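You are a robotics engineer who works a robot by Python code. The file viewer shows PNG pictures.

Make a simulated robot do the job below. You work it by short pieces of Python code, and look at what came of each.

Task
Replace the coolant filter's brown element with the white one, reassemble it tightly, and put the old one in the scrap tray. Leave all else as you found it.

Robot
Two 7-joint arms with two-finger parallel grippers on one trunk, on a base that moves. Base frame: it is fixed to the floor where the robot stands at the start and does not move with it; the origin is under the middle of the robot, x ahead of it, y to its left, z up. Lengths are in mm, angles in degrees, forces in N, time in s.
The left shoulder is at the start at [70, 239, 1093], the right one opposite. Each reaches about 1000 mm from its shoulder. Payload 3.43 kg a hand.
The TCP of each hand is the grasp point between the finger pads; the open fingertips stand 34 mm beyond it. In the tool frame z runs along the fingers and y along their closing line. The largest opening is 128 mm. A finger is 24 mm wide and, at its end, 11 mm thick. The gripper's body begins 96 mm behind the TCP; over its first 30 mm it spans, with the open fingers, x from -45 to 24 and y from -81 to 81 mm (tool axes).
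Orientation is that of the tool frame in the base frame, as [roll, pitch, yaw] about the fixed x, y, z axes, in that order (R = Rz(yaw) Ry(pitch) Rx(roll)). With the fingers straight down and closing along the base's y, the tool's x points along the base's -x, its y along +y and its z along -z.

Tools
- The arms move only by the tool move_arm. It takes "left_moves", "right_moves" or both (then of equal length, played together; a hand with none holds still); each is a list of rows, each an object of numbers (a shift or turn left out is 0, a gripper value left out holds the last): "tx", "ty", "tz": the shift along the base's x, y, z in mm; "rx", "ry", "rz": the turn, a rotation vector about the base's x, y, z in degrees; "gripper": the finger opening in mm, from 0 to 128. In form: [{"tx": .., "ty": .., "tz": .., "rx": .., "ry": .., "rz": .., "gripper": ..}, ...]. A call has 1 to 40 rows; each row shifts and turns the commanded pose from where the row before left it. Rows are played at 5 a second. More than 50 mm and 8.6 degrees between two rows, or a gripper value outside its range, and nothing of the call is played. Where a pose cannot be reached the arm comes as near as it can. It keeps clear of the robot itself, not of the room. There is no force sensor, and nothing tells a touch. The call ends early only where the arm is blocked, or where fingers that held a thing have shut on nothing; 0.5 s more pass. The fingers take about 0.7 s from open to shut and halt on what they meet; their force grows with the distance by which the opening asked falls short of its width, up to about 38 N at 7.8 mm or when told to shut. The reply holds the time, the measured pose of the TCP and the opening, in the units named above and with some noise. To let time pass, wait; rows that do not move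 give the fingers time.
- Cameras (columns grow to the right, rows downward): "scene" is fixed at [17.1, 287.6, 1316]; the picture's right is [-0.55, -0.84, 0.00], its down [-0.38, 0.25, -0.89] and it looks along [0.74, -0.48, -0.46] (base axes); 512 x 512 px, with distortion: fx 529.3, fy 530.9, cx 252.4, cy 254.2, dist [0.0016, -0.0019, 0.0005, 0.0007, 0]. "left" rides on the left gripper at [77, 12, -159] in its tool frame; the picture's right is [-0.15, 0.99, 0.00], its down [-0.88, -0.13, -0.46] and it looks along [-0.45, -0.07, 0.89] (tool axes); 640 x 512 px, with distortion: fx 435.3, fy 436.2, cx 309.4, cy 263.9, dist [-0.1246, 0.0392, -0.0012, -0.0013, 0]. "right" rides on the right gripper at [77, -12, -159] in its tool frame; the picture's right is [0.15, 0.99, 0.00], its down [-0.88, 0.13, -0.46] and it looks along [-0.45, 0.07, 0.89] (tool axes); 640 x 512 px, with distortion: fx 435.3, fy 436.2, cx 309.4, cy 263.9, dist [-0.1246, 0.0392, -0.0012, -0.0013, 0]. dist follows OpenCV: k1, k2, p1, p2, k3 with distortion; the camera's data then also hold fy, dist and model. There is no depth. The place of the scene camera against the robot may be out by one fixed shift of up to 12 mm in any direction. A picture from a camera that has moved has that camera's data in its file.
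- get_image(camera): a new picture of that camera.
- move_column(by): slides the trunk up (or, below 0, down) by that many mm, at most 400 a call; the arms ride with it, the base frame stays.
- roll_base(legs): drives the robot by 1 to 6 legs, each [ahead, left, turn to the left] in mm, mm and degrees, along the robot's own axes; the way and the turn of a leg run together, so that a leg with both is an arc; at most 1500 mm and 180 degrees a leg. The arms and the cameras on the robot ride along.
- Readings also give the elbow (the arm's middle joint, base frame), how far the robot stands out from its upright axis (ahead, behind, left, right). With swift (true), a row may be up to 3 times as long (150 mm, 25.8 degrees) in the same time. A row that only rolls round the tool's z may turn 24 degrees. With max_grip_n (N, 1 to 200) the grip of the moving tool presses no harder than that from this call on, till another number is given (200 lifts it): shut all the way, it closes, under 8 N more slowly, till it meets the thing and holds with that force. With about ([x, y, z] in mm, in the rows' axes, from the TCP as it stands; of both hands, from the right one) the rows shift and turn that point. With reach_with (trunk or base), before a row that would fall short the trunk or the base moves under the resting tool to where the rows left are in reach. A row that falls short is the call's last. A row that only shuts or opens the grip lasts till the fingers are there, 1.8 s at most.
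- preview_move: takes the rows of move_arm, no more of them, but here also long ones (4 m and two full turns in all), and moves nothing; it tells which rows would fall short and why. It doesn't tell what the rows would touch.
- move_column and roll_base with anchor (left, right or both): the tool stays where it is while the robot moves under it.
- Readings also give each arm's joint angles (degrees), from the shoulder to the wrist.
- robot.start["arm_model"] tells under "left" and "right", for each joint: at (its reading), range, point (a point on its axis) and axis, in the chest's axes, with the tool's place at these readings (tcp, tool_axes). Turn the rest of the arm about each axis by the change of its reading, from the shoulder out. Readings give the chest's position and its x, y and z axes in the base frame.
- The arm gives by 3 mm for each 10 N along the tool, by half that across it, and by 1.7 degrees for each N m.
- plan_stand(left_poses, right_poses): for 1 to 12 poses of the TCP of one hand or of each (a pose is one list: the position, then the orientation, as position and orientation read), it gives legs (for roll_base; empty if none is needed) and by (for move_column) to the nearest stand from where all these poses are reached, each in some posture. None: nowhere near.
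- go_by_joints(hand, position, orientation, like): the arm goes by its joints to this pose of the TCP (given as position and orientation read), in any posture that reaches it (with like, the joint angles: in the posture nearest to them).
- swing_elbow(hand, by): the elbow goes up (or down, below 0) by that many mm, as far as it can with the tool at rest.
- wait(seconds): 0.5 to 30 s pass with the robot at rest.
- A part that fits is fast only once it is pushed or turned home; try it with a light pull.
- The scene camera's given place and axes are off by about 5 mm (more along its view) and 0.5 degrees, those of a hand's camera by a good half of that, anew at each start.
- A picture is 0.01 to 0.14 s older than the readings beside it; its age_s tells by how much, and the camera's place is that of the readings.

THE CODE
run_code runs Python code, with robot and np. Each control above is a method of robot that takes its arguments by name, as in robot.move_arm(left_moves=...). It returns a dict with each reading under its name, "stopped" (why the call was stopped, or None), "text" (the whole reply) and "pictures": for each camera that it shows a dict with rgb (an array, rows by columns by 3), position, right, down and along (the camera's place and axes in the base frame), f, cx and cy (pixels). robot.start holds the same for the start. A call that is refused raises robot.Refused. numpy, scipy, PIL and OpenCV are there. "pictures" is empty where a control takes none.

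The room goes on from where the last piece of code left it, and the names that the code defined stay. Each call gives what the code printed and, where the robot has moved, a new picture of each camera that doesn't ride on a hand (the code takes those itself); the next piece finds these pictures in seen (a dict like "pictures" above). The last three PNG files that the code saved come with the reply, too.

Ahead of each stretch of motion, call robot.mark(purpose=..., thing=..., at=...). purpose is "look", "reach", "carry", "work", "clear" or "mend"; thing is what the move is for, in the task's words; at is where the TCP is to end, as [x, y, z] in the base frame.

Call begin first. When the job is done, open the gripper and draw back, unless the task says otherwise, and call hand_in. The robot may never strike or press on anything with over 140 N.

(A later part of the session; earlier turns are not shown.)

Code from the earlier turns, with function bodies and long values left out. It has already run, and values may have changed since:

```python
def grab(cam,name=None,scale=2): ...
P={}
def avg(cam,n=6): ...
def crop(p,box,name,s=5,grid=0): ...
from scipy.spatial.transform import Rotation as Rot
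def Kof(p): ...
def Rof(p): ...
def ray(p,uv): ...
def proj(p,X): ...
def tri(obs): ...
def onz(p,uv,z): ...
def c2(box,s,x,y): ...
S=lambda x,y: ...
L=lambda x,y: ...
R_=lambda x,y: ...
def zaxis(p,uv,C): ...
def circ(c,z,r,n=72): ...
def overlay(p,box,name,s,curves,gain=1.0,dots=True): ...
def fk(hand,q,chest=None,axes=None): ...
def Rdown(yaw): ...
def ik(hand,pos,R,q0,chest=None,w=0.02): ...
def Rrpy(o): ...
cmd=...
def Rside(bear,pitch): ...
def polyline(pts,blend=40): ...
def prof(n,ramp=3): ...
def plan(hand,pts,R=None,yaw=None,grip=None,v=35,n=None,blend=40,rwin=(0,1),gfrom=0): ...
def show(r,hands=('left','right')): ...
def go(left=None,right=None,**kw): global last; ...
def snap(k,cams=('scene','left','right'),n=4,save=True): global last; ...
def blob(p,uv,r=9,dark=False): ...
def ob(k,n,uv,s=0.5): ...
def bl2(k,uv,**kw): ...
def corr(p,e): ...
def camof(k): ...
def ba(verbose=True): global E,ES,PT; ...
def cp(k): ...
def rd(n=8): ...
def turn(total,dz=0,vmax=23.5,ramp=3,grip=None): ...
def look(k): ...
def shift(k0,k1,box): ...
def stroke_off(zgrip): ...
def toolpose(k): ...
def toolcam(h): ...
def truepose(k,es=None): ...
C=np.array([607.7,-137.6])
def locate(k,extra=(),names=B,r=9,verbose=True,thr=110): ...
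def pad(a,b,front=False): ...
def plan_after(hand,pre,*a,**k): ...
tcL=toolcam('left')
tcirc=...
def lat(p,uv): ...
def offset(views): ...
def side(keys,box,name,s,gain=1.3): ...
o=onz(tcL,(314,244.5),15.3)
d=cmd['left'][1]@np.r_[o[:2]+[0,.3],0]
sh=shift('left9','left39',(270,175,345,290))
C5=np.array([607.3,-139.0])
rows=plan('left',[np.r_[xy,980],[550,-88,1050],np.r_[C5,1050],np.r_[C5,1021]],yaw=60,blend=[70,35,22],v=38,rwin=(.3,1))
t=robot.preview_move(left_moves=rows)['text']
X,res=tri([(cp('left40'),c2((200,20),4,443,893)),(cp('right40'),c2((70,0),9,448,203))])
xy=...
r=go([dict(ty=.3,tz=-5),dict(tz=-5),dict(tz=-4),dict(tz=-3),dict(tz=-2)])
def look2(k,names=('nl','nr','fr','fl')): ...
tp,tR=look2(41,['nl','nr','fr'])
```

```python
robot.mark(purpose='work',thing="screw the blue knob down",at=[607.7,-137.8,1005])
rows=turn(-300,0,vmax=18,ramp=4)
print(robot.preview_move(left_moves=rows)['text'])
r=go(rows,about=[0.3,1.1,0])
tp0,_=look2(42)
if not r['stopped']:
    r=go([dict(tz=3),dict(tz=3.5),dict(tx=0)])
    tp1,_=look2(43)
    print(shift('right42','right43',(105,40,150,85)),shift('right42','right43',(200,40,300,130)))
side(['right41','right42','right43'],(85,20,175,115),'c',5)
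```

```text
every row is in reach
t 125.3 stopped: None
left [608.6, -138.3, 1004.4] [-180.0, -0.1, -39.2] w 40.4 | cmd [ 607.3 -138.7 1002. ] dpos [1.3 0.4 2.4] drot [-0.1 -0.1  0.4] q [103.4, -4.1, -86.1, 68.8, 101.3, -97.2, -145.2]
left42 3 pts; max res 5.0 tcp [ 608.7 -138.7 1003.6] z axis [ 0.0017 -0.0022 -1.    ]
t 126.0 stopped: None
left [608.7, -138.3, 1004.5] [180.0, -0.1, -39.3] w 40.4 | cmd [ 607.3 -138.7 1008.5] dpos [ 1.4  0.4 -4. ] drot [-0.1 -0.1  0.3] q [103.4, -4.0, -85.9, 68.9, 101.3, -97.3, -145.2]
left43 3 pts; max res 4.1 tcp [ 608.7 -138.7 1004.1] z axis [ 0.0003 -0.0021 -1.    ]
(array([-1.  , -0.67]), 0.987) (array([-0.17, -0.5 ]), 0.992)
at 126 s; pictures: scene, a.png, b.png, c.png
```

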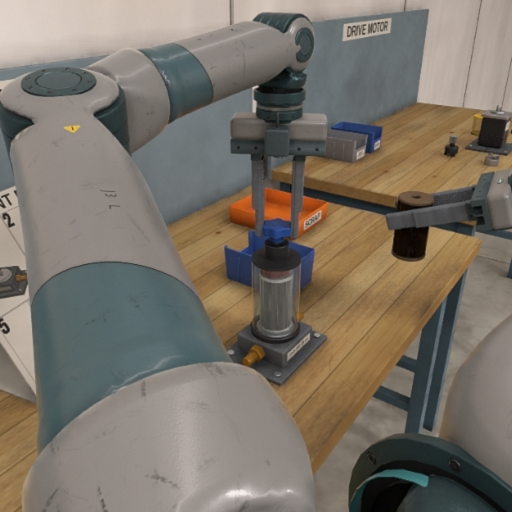

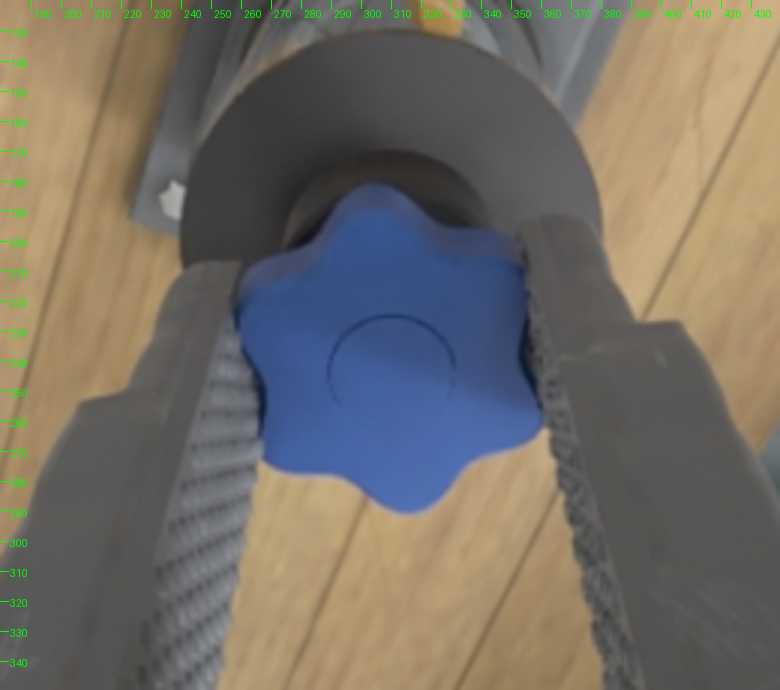

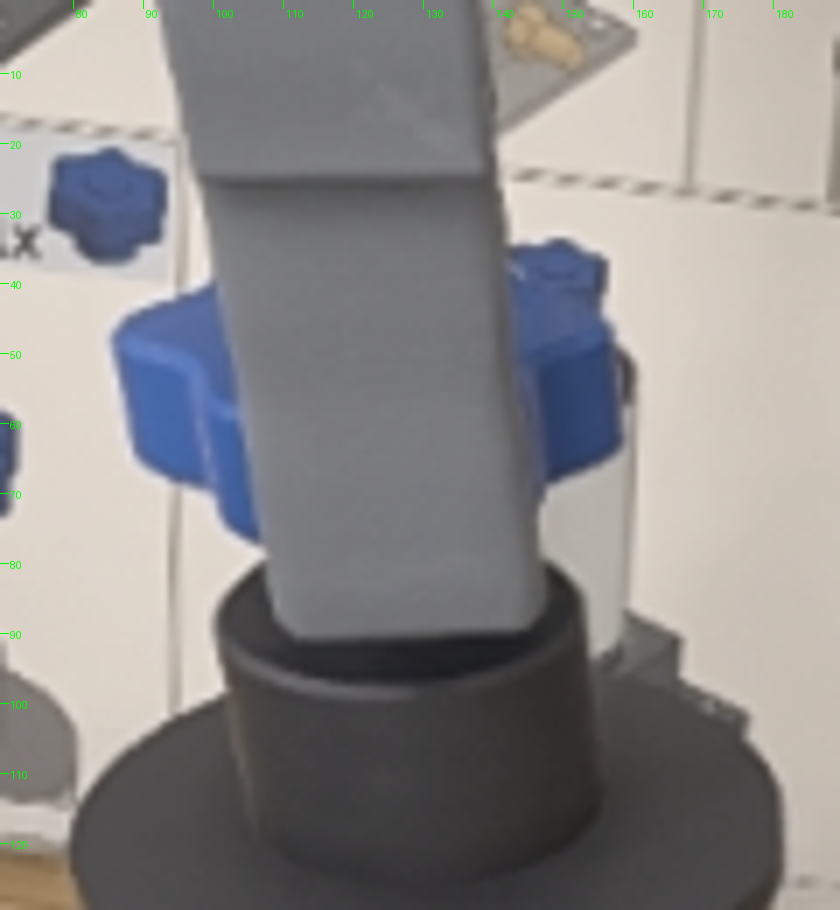

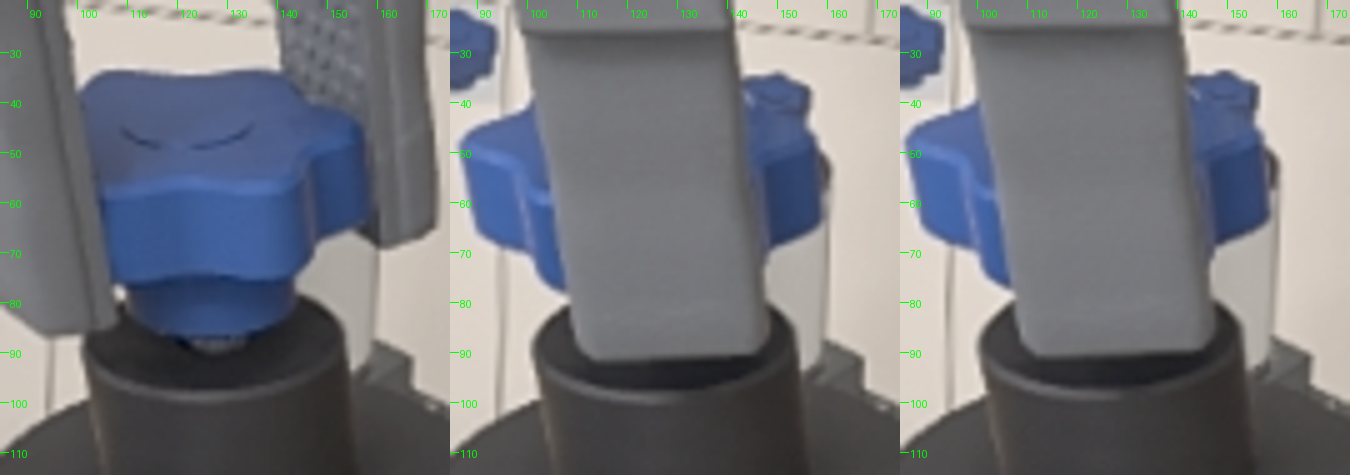

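```python
cmd['left'][0]=cmd['left'][0]+[1.1,.29,0]
C6=np.array([606.9,-138.4])
def regrip(z,back=300):
    d=np.r_[C6,z]-cmd['left'][0]
    rows=[dict(tz=float(d[2]),gripper=60),dict(gripper=60)]+turn(back,0,ramp=2)+[dict(tx=0),dict(gripper=0)]
    rows[2]['tx']=float(d[0]);rows[2]['ty']=float(d[1])
    r=go(rows);assert not r['stopped'] and 39<r['left_gripper_width']<42
    return r
def lag(r): return np.degrees(Rot.from_matrix(Rrpy(r['left_orientation'])@cmd['left'][1].T).as_rotvec())[2]
robot.mark(purpose='work',thing="screw the blue knob down",at=[607.7,-137.8,1002])
k=44
for z in (1004.5,1003.4):
    regrip(z);look2(k,['nl','nr','fr']);k+=1
    r=go(turn(-300,-1.5,ramp=2));look2(k,['nr','fr']);k+=1
    if r['stopped'] or abs(lag(r))>1.2 or r['left_gripper_width']>41.5: break
side(['right41','right44','right46'],(85,20,175,115),'c',5)
```

```text
t 130.7 stopped: None
left [608.1, -138.9, 1003.2] [-179.6, 0.0, -99.1] w 40.2 | cmd [ 606.9 -138.4 1004.5] dpos [ 1.2 -0.5 -1.3] drot [-0.1 -0.4  0.5] q [121.4, -7.4, -116.4, 69.8, 130.6, -76.1, 145.4]
left44 3 pts; max res 0.8 tcp [ 607.7 -138.9 1003.3] z axis [ 0.004   0.0018 -1.    ]
t 134.1 stopped: None
left [607.6, -138.3, 1002.1] [-179.7, 0.1, -39.3] w 40.3 | cmd [ 606.9 -138.4 1003. ] dpos [ 0.7  0.1 -0.9] drot [ 0.3 -0.1  0.3] q [102.8, -4.0, -85.6, 69.5, 100.5, -97.6, -144.7]
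left45 2 pts; max res 0.8 tcp [ 609.1 -138.2 1002.5] z axis [ 0.0013  0.0033 -1.    ]
t 139.0 stopped: None
left [607.7, -137.3, 1002.9] [179.8, 0.3, -99.4] w 40.1 | cmd [ 606.9 -138.4 1003.4] dpos [ 0.8  1.1 -0.5] drot [0.3 0.1 0.2] q [120.6, -7.5, -115.4, 69.0, 129.7, -77.4, 145.3]
left46 3 pts; max res 1.0 tcp [ 607.8 -138.5 1002.8] z axis [-0.0018  0.0055 -1.    ]
t 142.4 stopped: None
left [608.0, -137.1, 1002.2] [179.9, 0.1, -39.4] w 40.1 | cmd [ 606.9 -138.4 1001.9] dpos [1.1 1.3 0.3] drot [-0.   0.1  0.2] q [102.9, -3.8, -85.8, 69.3, 101.0, -97.4, -145.1]
left47 2 pts; max res 1.2 tcp [ 608.7 -137.8 1001.2] z axis [-0.0021 -0.0009 -1.    ]
at 142 s; pictures: scene, a.png, b.png, c.png
```

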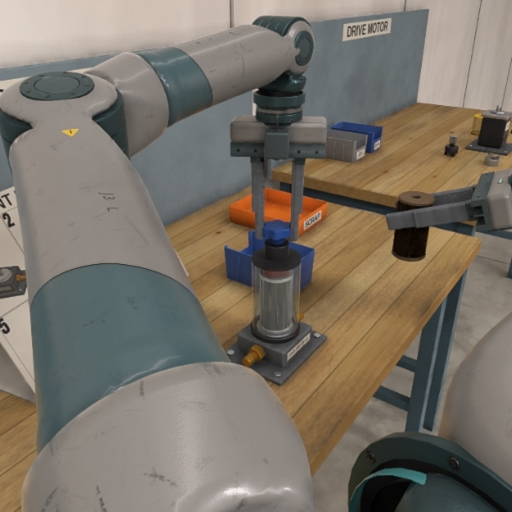

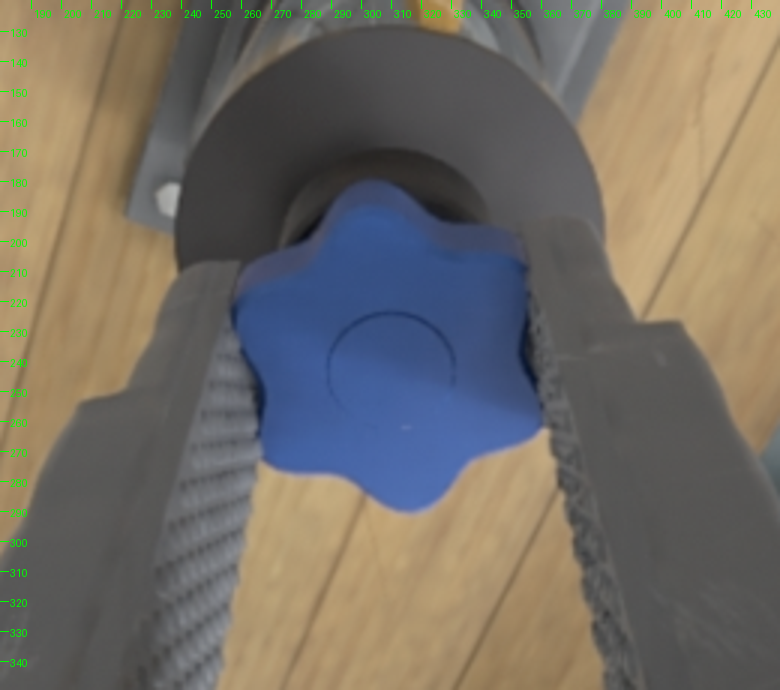

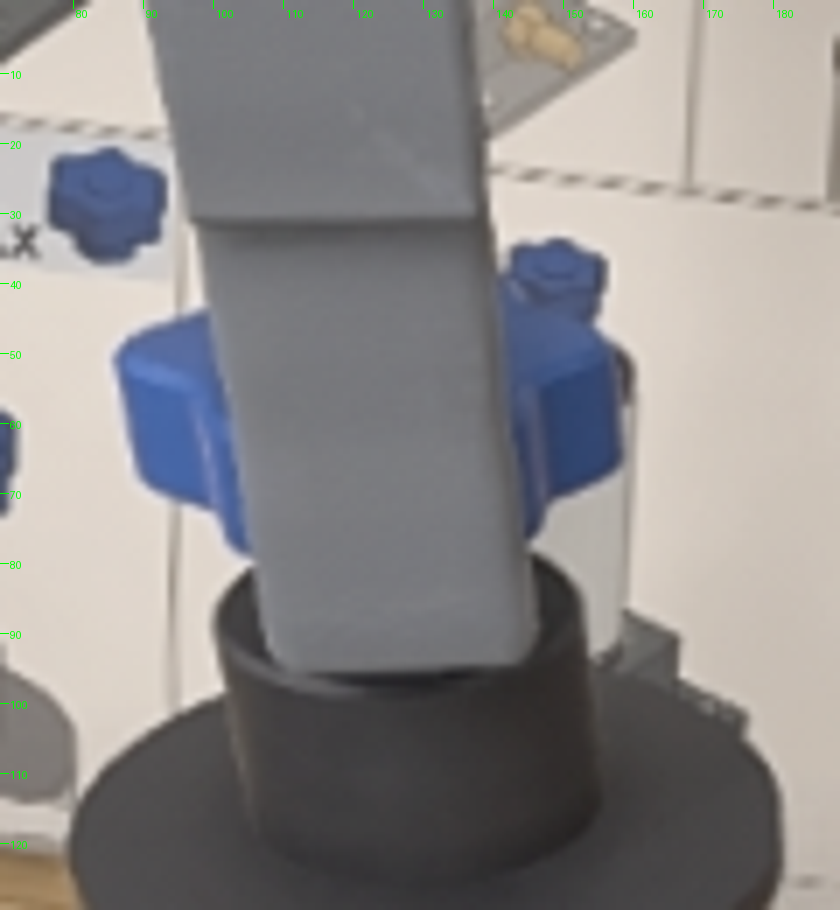

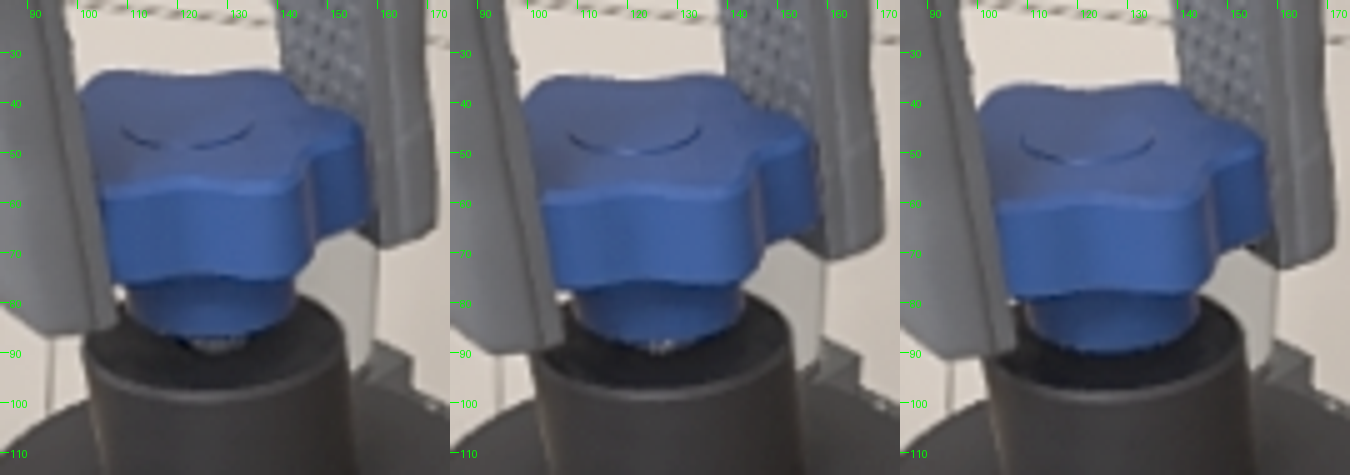

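```python
regrip(1002.3);look2(48,['nl','nr','fr'])
KB2=(106,38,146,84)
for a,b in ((41,44),(44,46),(46,48)): print(shift('right%d'%a,'right%d'%b,KB2),shift('right%d'%a,'right%d'%b,(85,100,175,150)))
locate('right48',names=['nl'])
overlay(cp('right48'),(85,20,175,115),'b',10,[circ(C,985.7,9),circ(C,961,11.5),circ(C,961,18)],1.5)
side(['scene0','scene2','scene4','scene47'],(255,210,300,260),'c',8)
```

```text
t 147.3 stopped: None
left [608.2, -138.9, 1001.9] [-179.8, 0.1, -99.2] w 40.6 | cmd [ 606.9 -138.4 1002.3] dpos [ 1.3 -0.5 -0.4] drot [ 0.1 -0.2  0.4] q [120.4, -7.3, -115.1, 69.4, 129.1, -77.2, 146.0]
left48 3 pts; max res 0.7 tcp [ 607.4 -138.8 1001.3] z axis [ 0.0027  0.0024 -1.    ]
(array([-1.  ,  0.83]), 0.949) (array([-0.67, -0.17]), 0.996)
(array([0.5, 1.5]), 0.918) (array([0.5 , 0.17]), 0.997)
(array([0.33, 1.5 ]), 0.951) (array([0., 0.]), 0.998)
right48 1 pts; max res 0.7 tcp [ 529.6 -342.7  989.2] z axis [ 0.8095  0.4731 -0.3476]
at 147 s; pictures: scene, a.png, b.png, c.png
```

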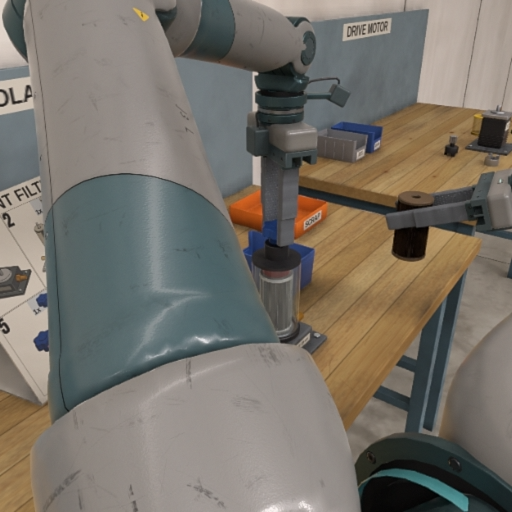

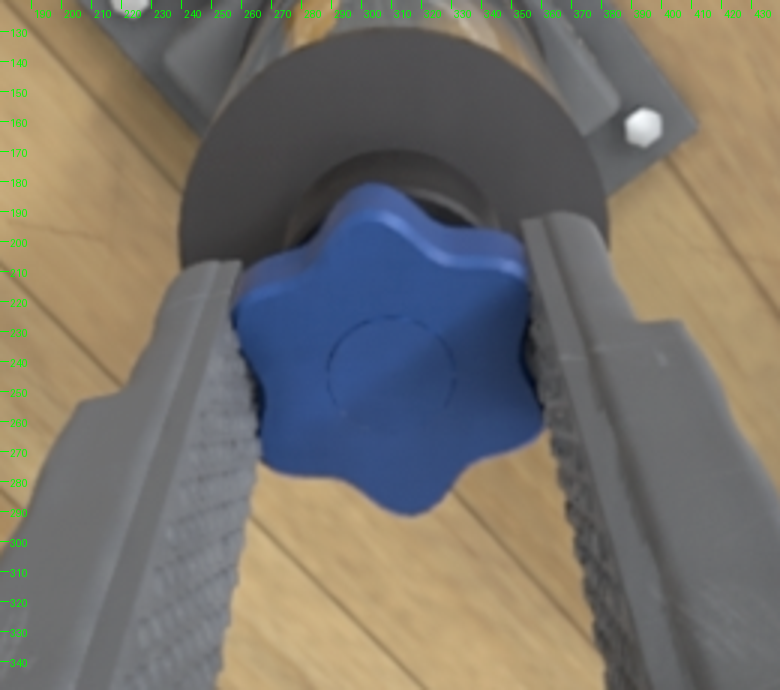

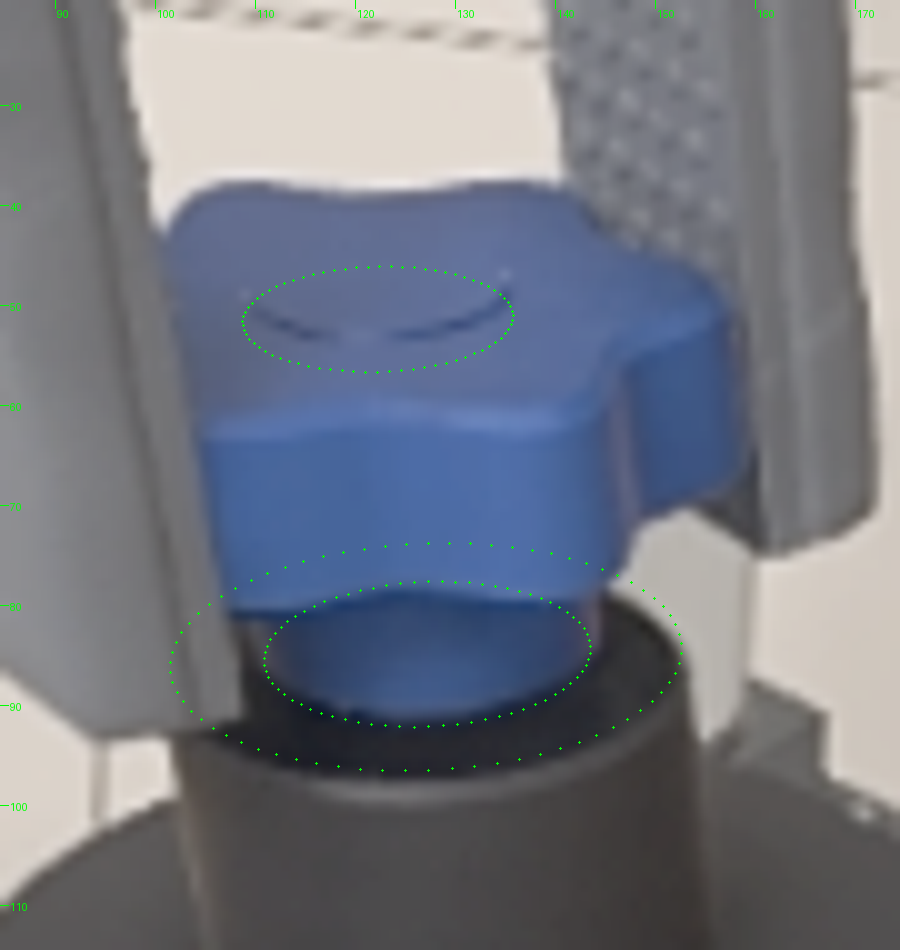

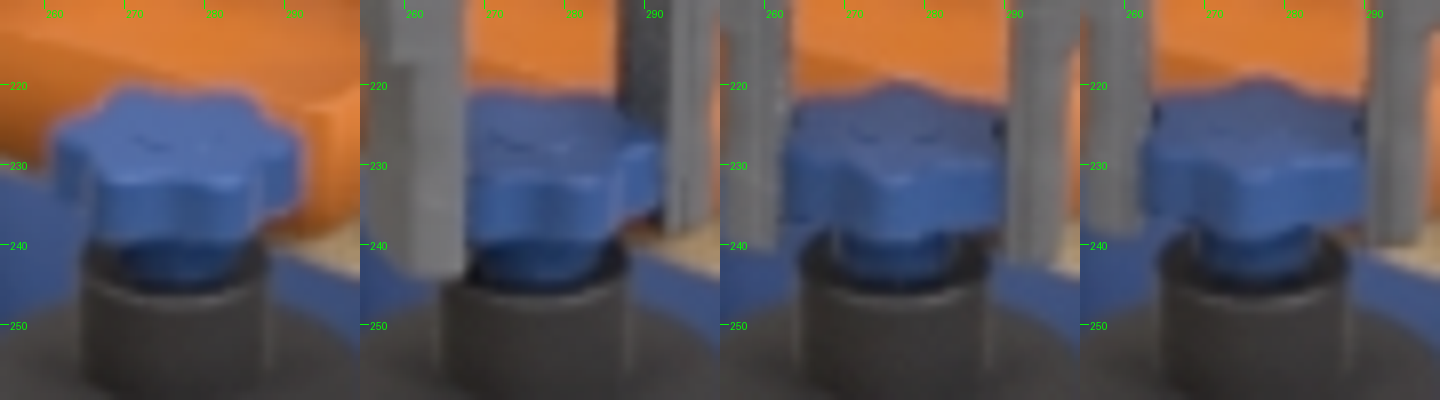

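```python
print(shift('scene4','scene47',(265,216,288,239)))
robot.mark(purpose='work',thing="screw the blue knob down",at=[607.7,-137.8,1000])
r=go(turn(-300,-1.5,ramp=2));look2(49,['nr','fr'])
print(shift('scene4','scene49',(265,216,288,239)))
if not(r['stopped'] or abs(lag(r))>1.0 or r['left_gripper_width']>41.3):
    regrip(1001.2);look2(50,['nl','nr','fr'])
    print(shift('right48','right50',KB2),shift('right48','right50',(85,100,175,150)))
    side(['right48','right50'],(85,20,175,115),'b',7,1.6)
side(['scene0','scene4','scene47','scene49'],(255,210,300,260),'c',8)
```

```text
(array([ 0. , -0.5]), 0.997)
t 150.7 stopped: None
left [608.7, -137.3, 1001.3] [-179.9, 0.2, -39.4] w 40.6 | cmd [ 606.9 -138.4 1000.8] dpos [1.8 1.1 0.5] drot [0.2 0.1 0.2] q [102.7, -4.0, -85.5, 69.4, 100.4, -97.7, -144.8]
left49 2 pts; max res 1.0 tcp [ 609.  -138.5 1000.4] z axis [ 0.0001  0.0044 -1.    ]
(array([0., 0.]), 0.998)
t 155.7 stopped: None
left [607.2, -136.1, 1000.7] [-179.7, 0.1, -99.3] w 40.4 | cmd [ 606.9 -138.4 1001.2] dpos [ 0.3  2.3 -0.5] drot [ 0.  -0.3  0.3] q [119.8, -6.7, -113.8, 70.0, 127.5, -77.5, 146.8]
left50 3 pts; max res 0.7 tcp [ 607.5 -137.7 1001.1] z axis [ 0.0062  0.0003 -1.    ]
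(array([-0.5 ,  1.33]), 0.961) (array([-0.33, -0.17]), 0.997)
at 156 s; pictures: scene, a.png, b.png, c.png
```

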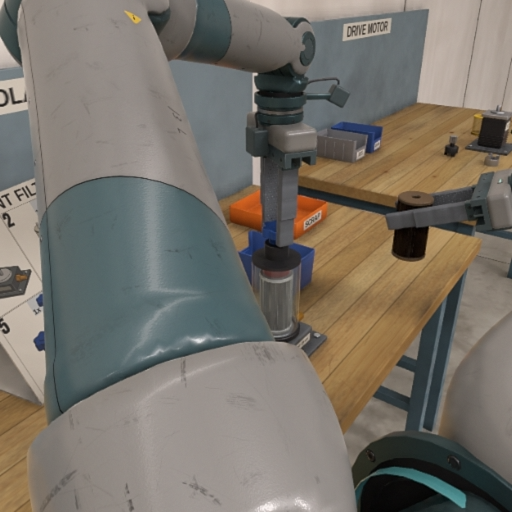

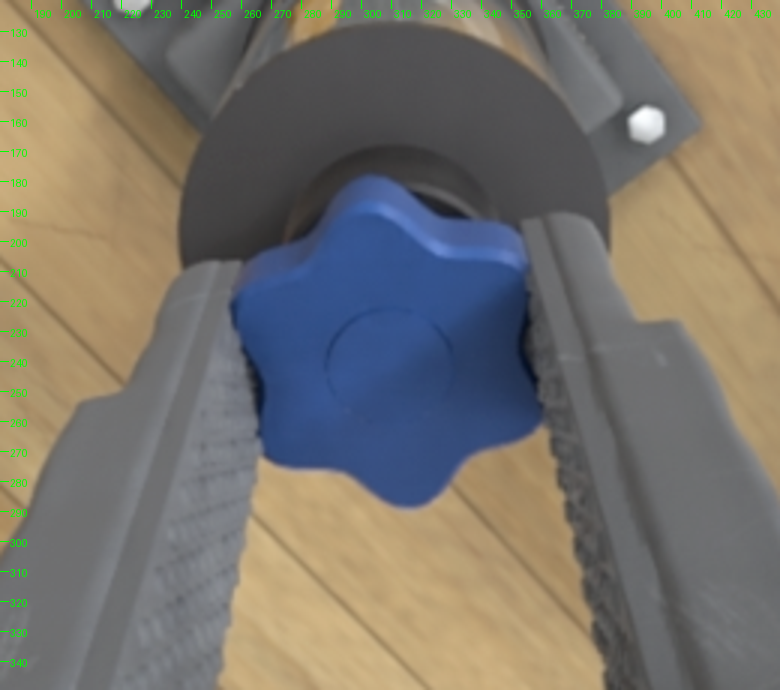

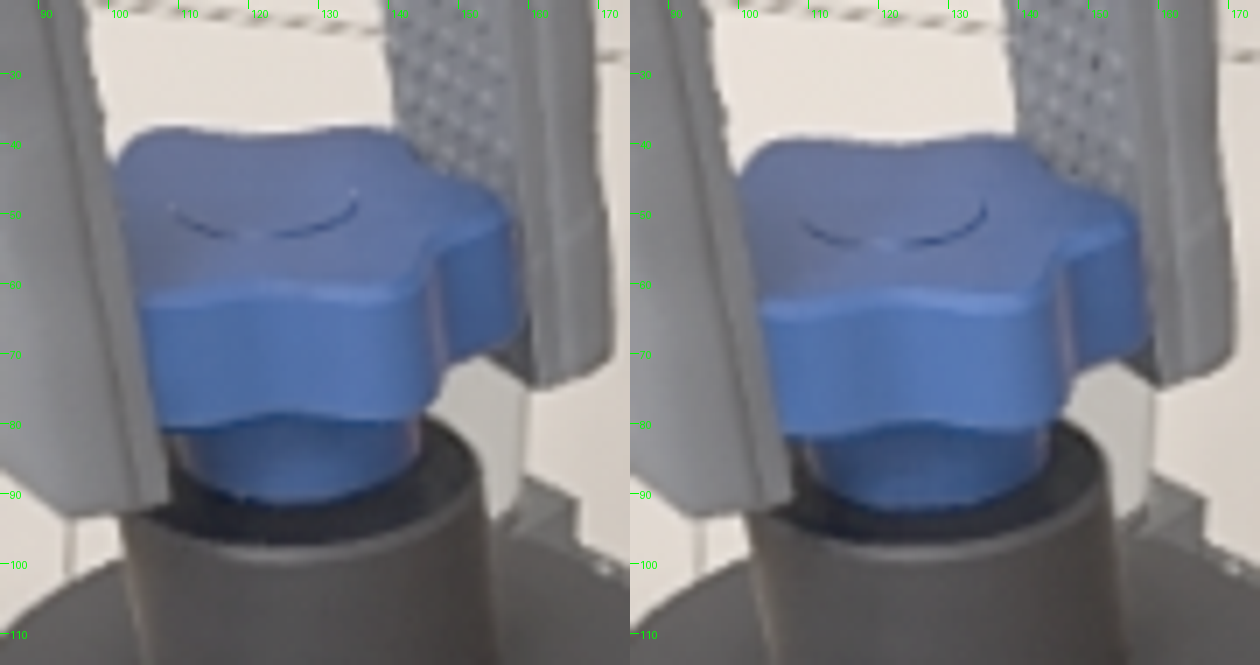

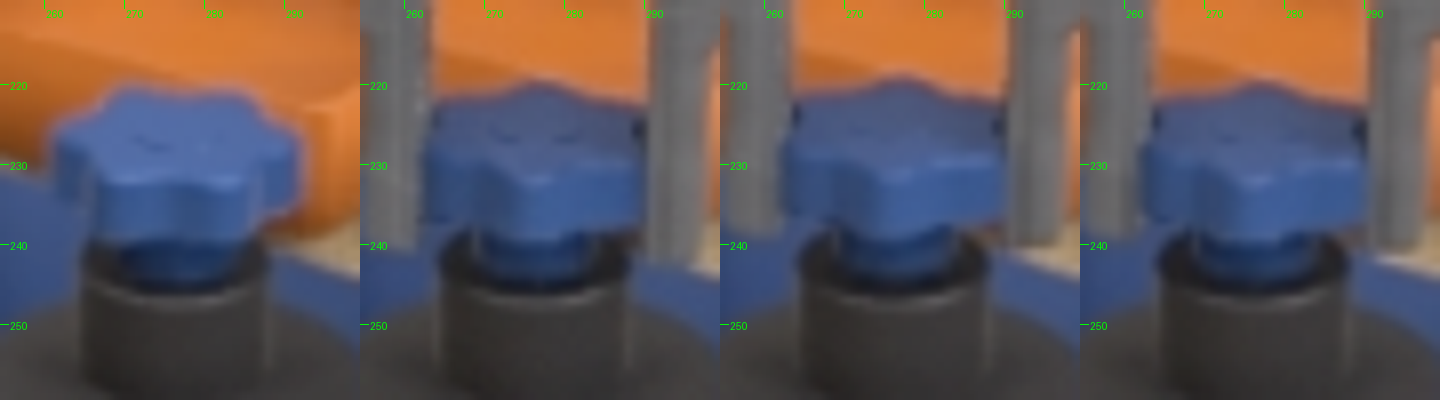

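```python
robot.mark(purpose='work',thing="tighten the blue knob",at=[607.7,-137.8,1000])
r=go(turn(-225,-1.0,ramp=3));tot=225
def tight(r): return r['stopped'] or abs(lag(r))>0.9 or r['left_gripper_width']>41.2
while not tight(r) and tot<310:
    r=go([dict(rz=-7.5),dict(rz=-7.5)]);tot+=15
print(tot);look2(51,['nr','fr','fl'])
side(['scene0','scene2','scene51'],(255,210,300,260),'c',8)
```

```text
t 158.7 stopped: None
left [609.2, -136.2, 1000.4] [-179.7, 0.0, 36.0] w 40.4 | cmd [ 606.9 -138.4 1000.2] dpos [2.3 2.2 0.2] drot [0.2 0.2 0.6] q [104.8, -3.8, -89.2, 69.4, 103.9, -95.0, -70.1]
t 159.7 stopped: None
left [609.2, -136.3, 1000.3] [-179.6, 0.1, 21.0] w 40.4 | cmd [ 606.9 -138.4 1000.2] dpos [2.3 2.1 0.1] drot [0.3 0.2 0.6] q [104.7, -3.9, -89.0, 69.3, 103.7, -95.2, -85.1]
t 160.5 stopped: None
left [609.2, -136.5, 1000.3] [-179.6, 0.1, 6.4] w 40.4 | cmd [ 606.9 -138.4 1000.2] dpos [2.3 1.9 0.1] drot [0.4 0.1 1. ] q [103.8, -4.0, -87.6, 69.2, 102.3, -96.3, -99.4]
255
left51 3 pts; max res 1.4 tcp [ 608.4 -137.6 1000.4] z axis [-0.0025  0.0059 -1.    ]
at 161 s; pictures: scene, a.png, b.png, c.png
```

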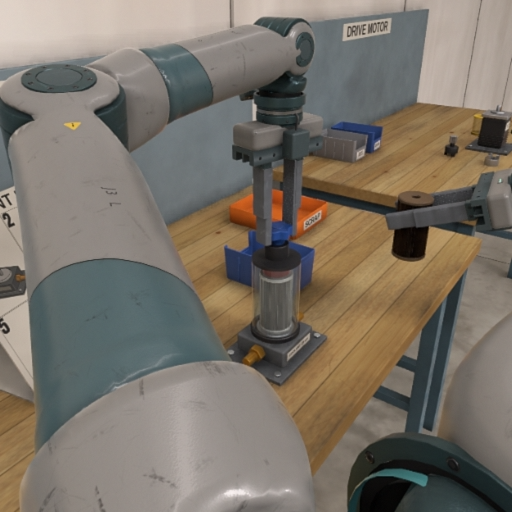

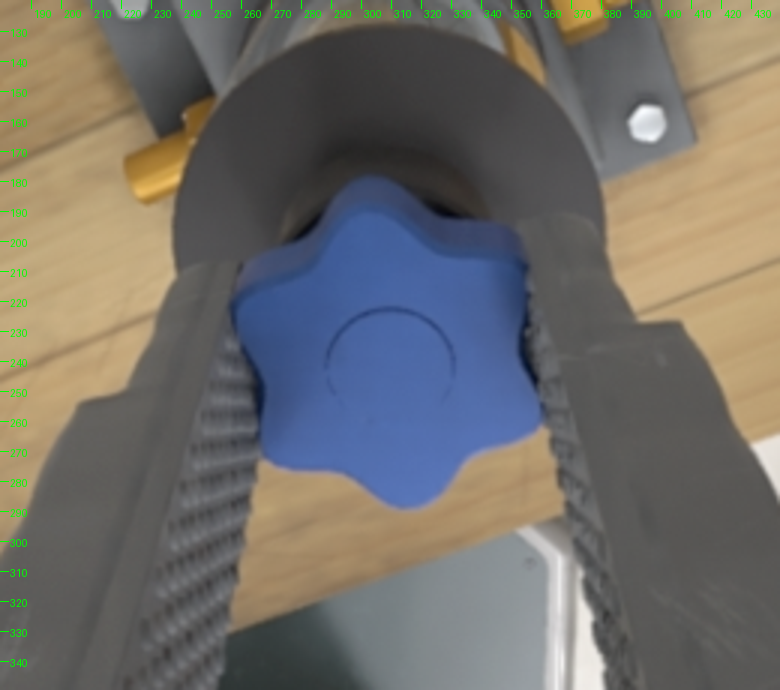

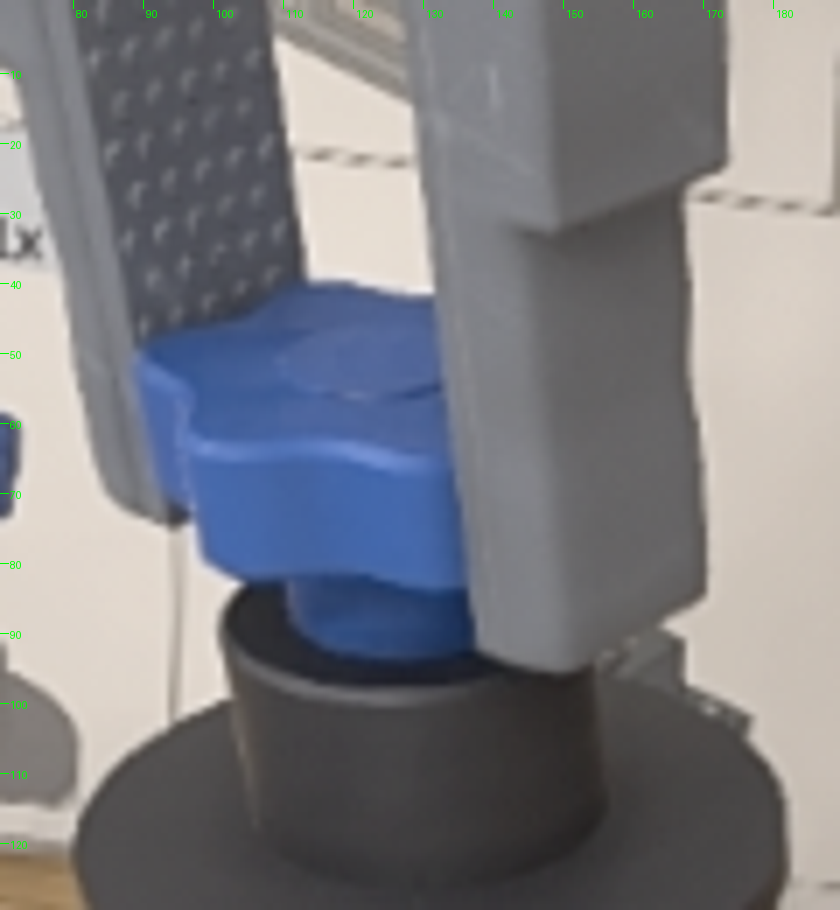

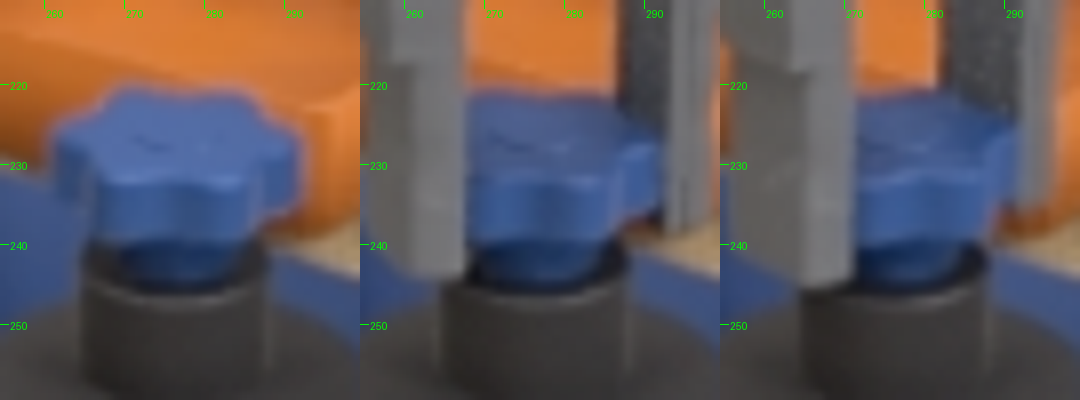

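```python
for i in range(8):
    r=go([dict(rz=-6)]);tot+=6
    if r['stopped'] or abs(lag(r))>1.9 or r['left_gripper_width']>41.2: break
print(tot);look2(52,['nr','fr','fl'])
side(['scene0','scene2','scene52'],(255,210,300,260),'c',8)
side(['left2','left51','left52'],(240,160,380,300),'a',3)
```

```text
t 161.4 stopped: None
left [609.1, -136.5, 1000.2] [-179.7, -0.1, 0.2] w 40.4 | cmd [ 606.9 -138.4 1000.2] dpos [2.2 1.9 0. ] drot [ 0.3 -0.1  0.8] q [103.5, -3.9, -87.0, 69.6, 101.6, -96.6, -105.2]
t 162.1 stopped: None
left [609.2, -136.5, 1000.2] [-179.9, -0.1, -5.3] w 40.4 | cmd [ 606.9 -138.4 1000.2] dpos [2.3 1.9 0. ] drot [ 0.1 -0.1  1.3] q [103.6, -3.9, -87.2, 69.4, 101.9, -96.3, -111.0]
t 162.8 stopped: None
left [609.2, -136.6, 1000.2] [-179.8, 0.0, -10.7] w 40.4 | cmd [ 606.9 -138.4 1000.2] dpos [2.3 1.8 0. ] drot [ 0.2 -0.   1.9] q [103.3, -4.0, -86.8, 69.4, 101.4, -96.8, -116.3]
t 163.4 stopped: None
left [609.2, -136.6, 1000.1] [-179.7, 0.1, -16.5] w 40.4 | cmd [ 606.9 -138.4 1000.2] dpos [ 2.3  1.8 -0.1] drot [0.3 0.  2.1] q [103.0, -4.0, -86.2, 69.4, 100.9, -97.2, -122.0]
279
left52 3 pts; max res 1.4 tcp [ 608.4 -137.6 1000. ] z axis [ 0.0012  0.0039 -1.    ]
at 163 s; pictures: scene, b.png, c.png, a.png
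```

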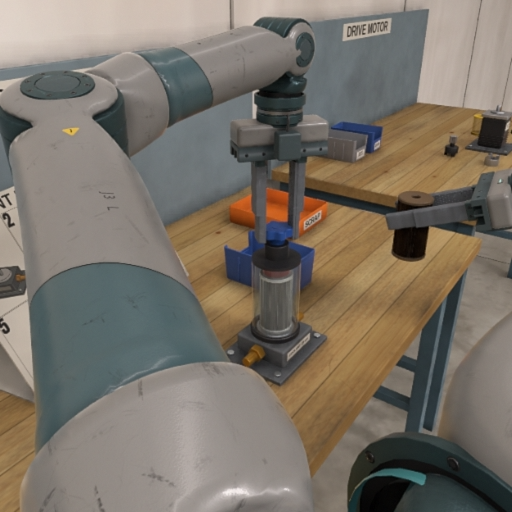

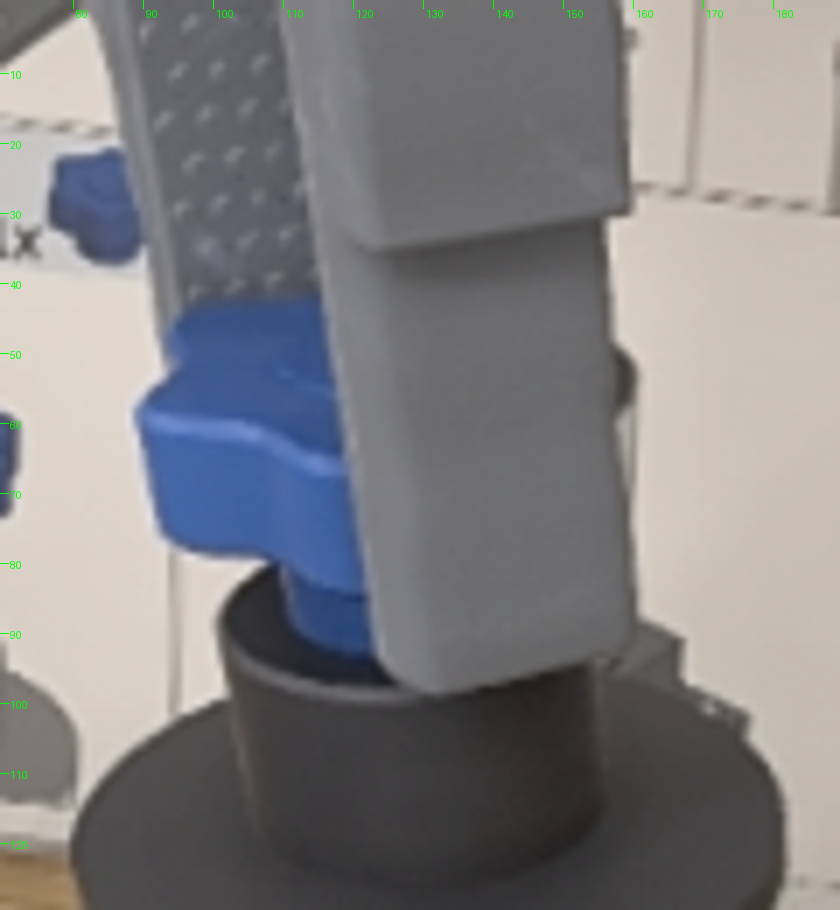

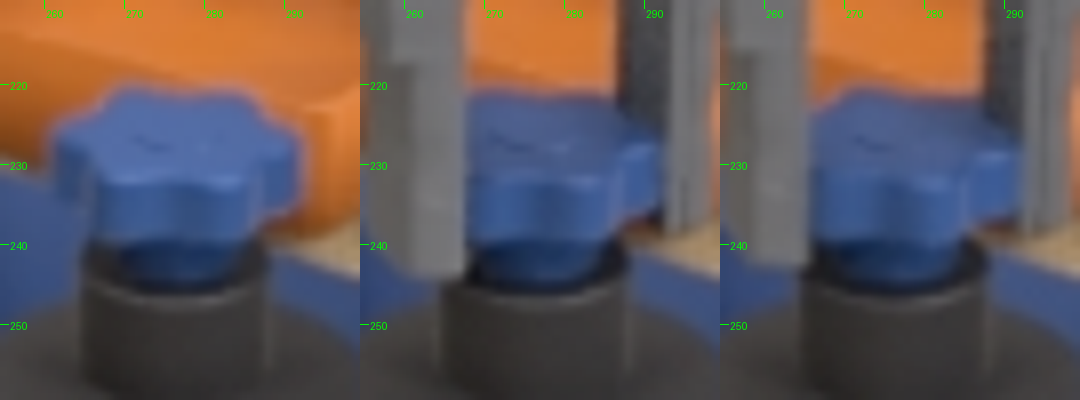

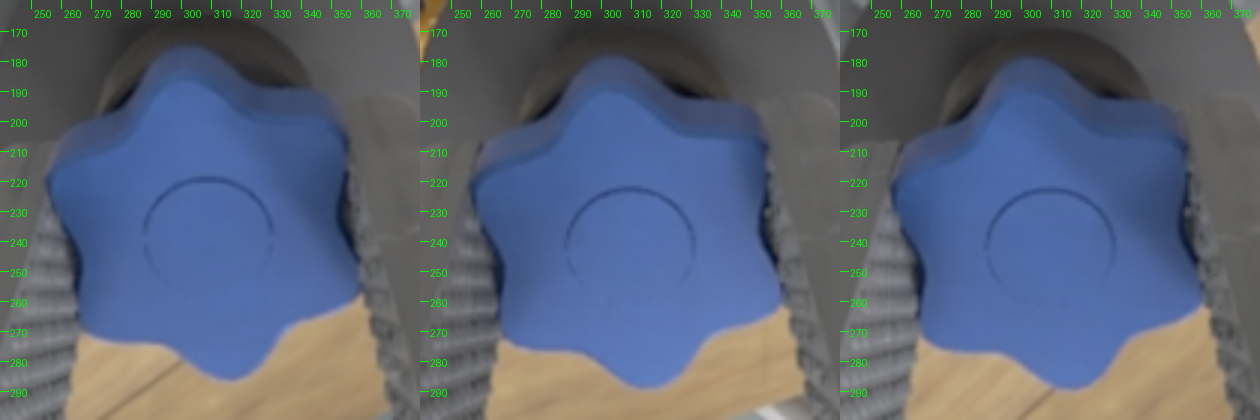

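```python
r=go([dict(rz=-4),dict(rz=-4)]);tot+=8
look2(53,['nr','fr','fl'])
side(['left2','left52','left53'],(240,160,380,300),'a',3)
# tray corners
locate('right38',[(PT['T'],(126.3,73.8))],names=['nl'])
overlay(P['right38'],(460,115,640,275),'b',6,[])
overlay(P['scene34'],(220,180,340,245),'c',9,[])
```

```text
t 164.3 stopped: None
left [609.1, -136.7, 1000.1] [-179.7, 0.0, -24.0] w 40.8 | cmd [ 606.9 -138.4 1000.2] dpos [ 2.2  1.7 -0.1] drot [ 0.3 -0.1  2.6] q [102.6, -3.9, -85.5, 69.6, 100.2, -97.6, -129.4]
left53 3 pts; max res 1.9 tcp [ 608.5 -137.8 1000. ] z axis [ 0.0024  0.0049 -1.    ]
right38 2 pts; max res 2.5 tcp [ 529.1 -343.3  991.3] z axis [ 0.8092  0.4734 -0.3479]
at 164 s; pictures: scene, a.png, b.png, c.png
```

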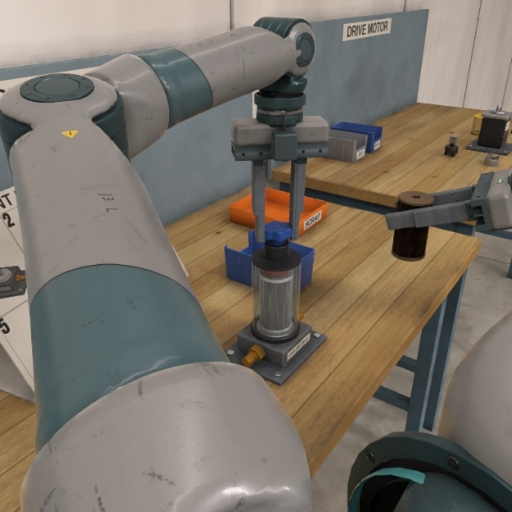

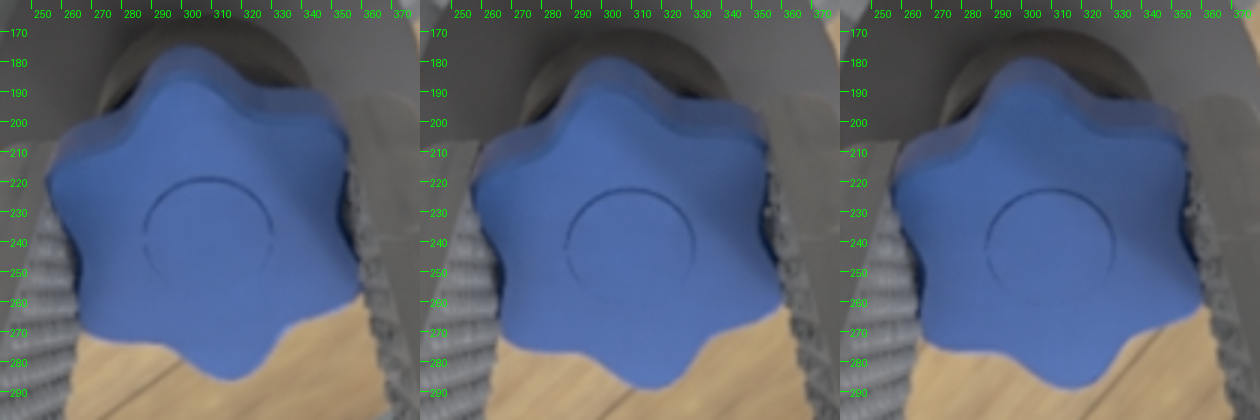

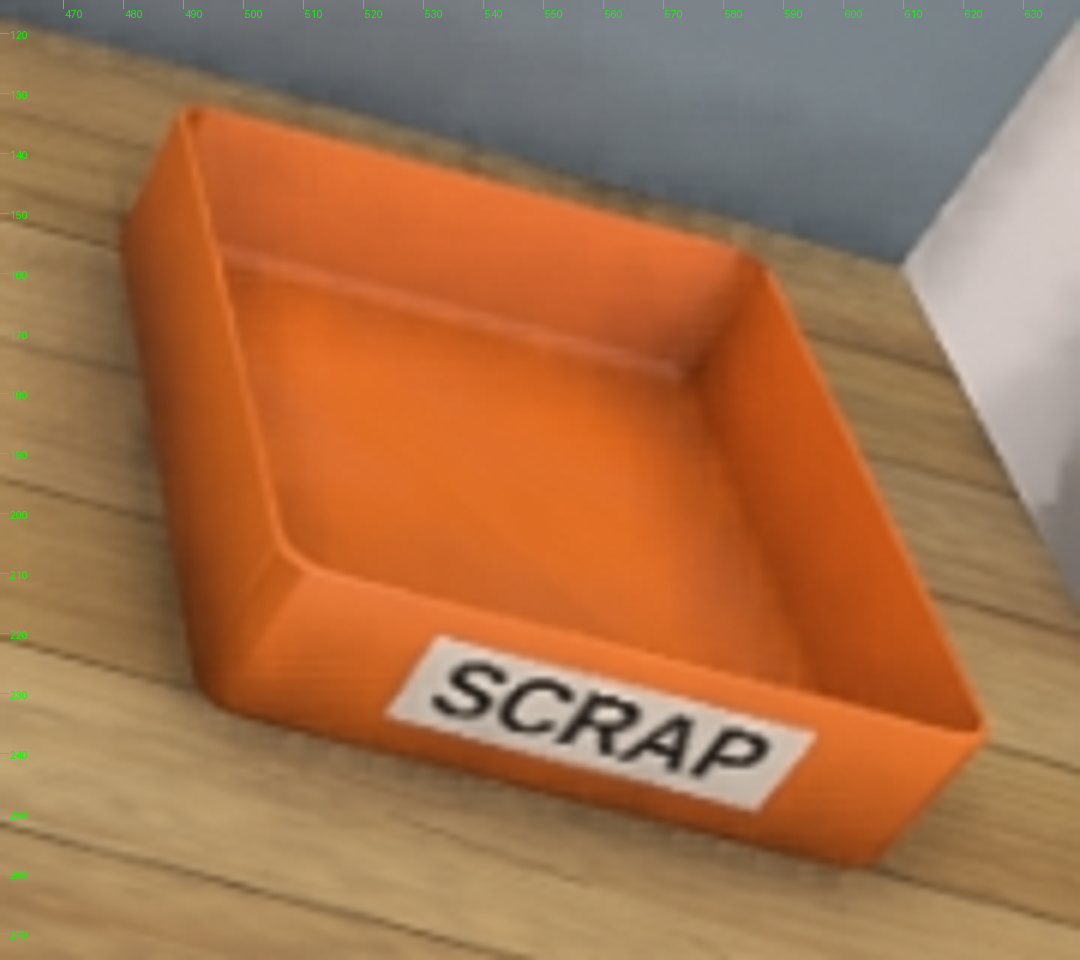

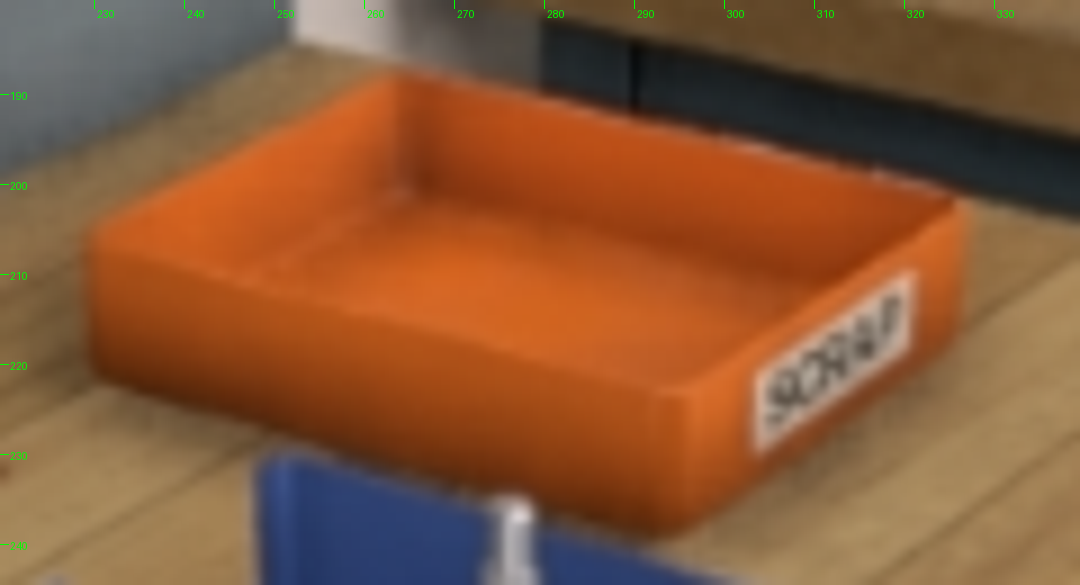

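```python
TC=[]
for a,b in [((190,108),(90,232)),((760,258),(402,70)),((988,732),(966,203)),((295,562),(672,392))]:
    X,res=tri([(cp('right38'),c2((460,115),6,*a)),(cp('scene34'),c2((220,180),9,*b))]);print(X,res);TC.append(X)
TC=np.array(TC);print('centre',TC.mean(0))
print('label',tri([(cp('right38'),c2((460,115),6,437,634)),(cp('scene34'),c2((220,180),9,755,378))]),'foot',tri([(cp('right38'),c2((460,115),6,208,700)),(cp('scene34'),c2((220,180),9,665,540))]))
robot.mark(purpose='clear',thing="blue knob",at=[420,200,1060])
r=go([dict(rz=2,gripper=70),dict(gripper=70)])
rows=plan('left',[np.r_[C6,1075],[420,200,1060]],yaw=70,blend=[35],v=45,rwin=(.15,1))
t=robot.preview_move(left_moves=rows)['text'];print(len(rows),t)
if t.startswith('every'):
    r=go(rows);snap(54)
TP=TC.mean(0)[:2]
o=Rot.from_matrix(Rside(15,20)).as_euler('xyz',degrees=True)
print(robot.plan_stand(right_poses=[[*map(float,TP),836,*map(float,o)],[*map(float,TP),920,*map(float,o)]])['text'])
```

```text
[1105.3 -346.9  804.5] [array([-0.3,  0.5]), array([-0.1, -0.3])]
[1171.5 -498.1  803. ] [array([-0.6,  0.9]), array([-0.1, -0.6])]
[ 992.1 -571.9  803.9] [array([-0.9,  1.5]), array([-0.2, -0.8])]
[ 932.1 -421.8  801.6] [array([-0.2,  0.5]), array([-0.1, -0.3])]
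centre [1050.25  -459.675  803.25 ]
label (array([ 940.5, -455.8,  795.3]), [array([-0.6,  1.1]), array([-0.2, -0.6])]) foot (array([ 932.1, -421.1,  759.2]), [array([-0.4,  0.8]), array([-0.2, -0.4])])
t 165.0 stopped: None
left [606.3, -136.7, 997.6] [179.9, 0.1, -24.6] w 70.0 | cmd [ 606.9 -138.4 1000.2] dpos [-0.6  1.7 -2.6] drot [-0.   0.1  0. ] q [102.3, -3.9, -85.4, 69.8, 100.2, -97.6, -129.7]
12 every row is in reach
t 167.9 stopped: None
left [420.3, 203.2, 1064.0] [-180.0, 0.0, 45.6] w 70.0 | cmd [ 420.  200. 1060.] dpos [0.3 3.2 4. ] drot [0.  0.  0.2] q [117.1, 46.9, -85.2, 127.4, 119.7, -97.6, -51.0]
legs: [[225.0, -75.0, 0.0]]
by: 0.0
at 168 s; pictures: scene, scene.png, left.png, right.png
```

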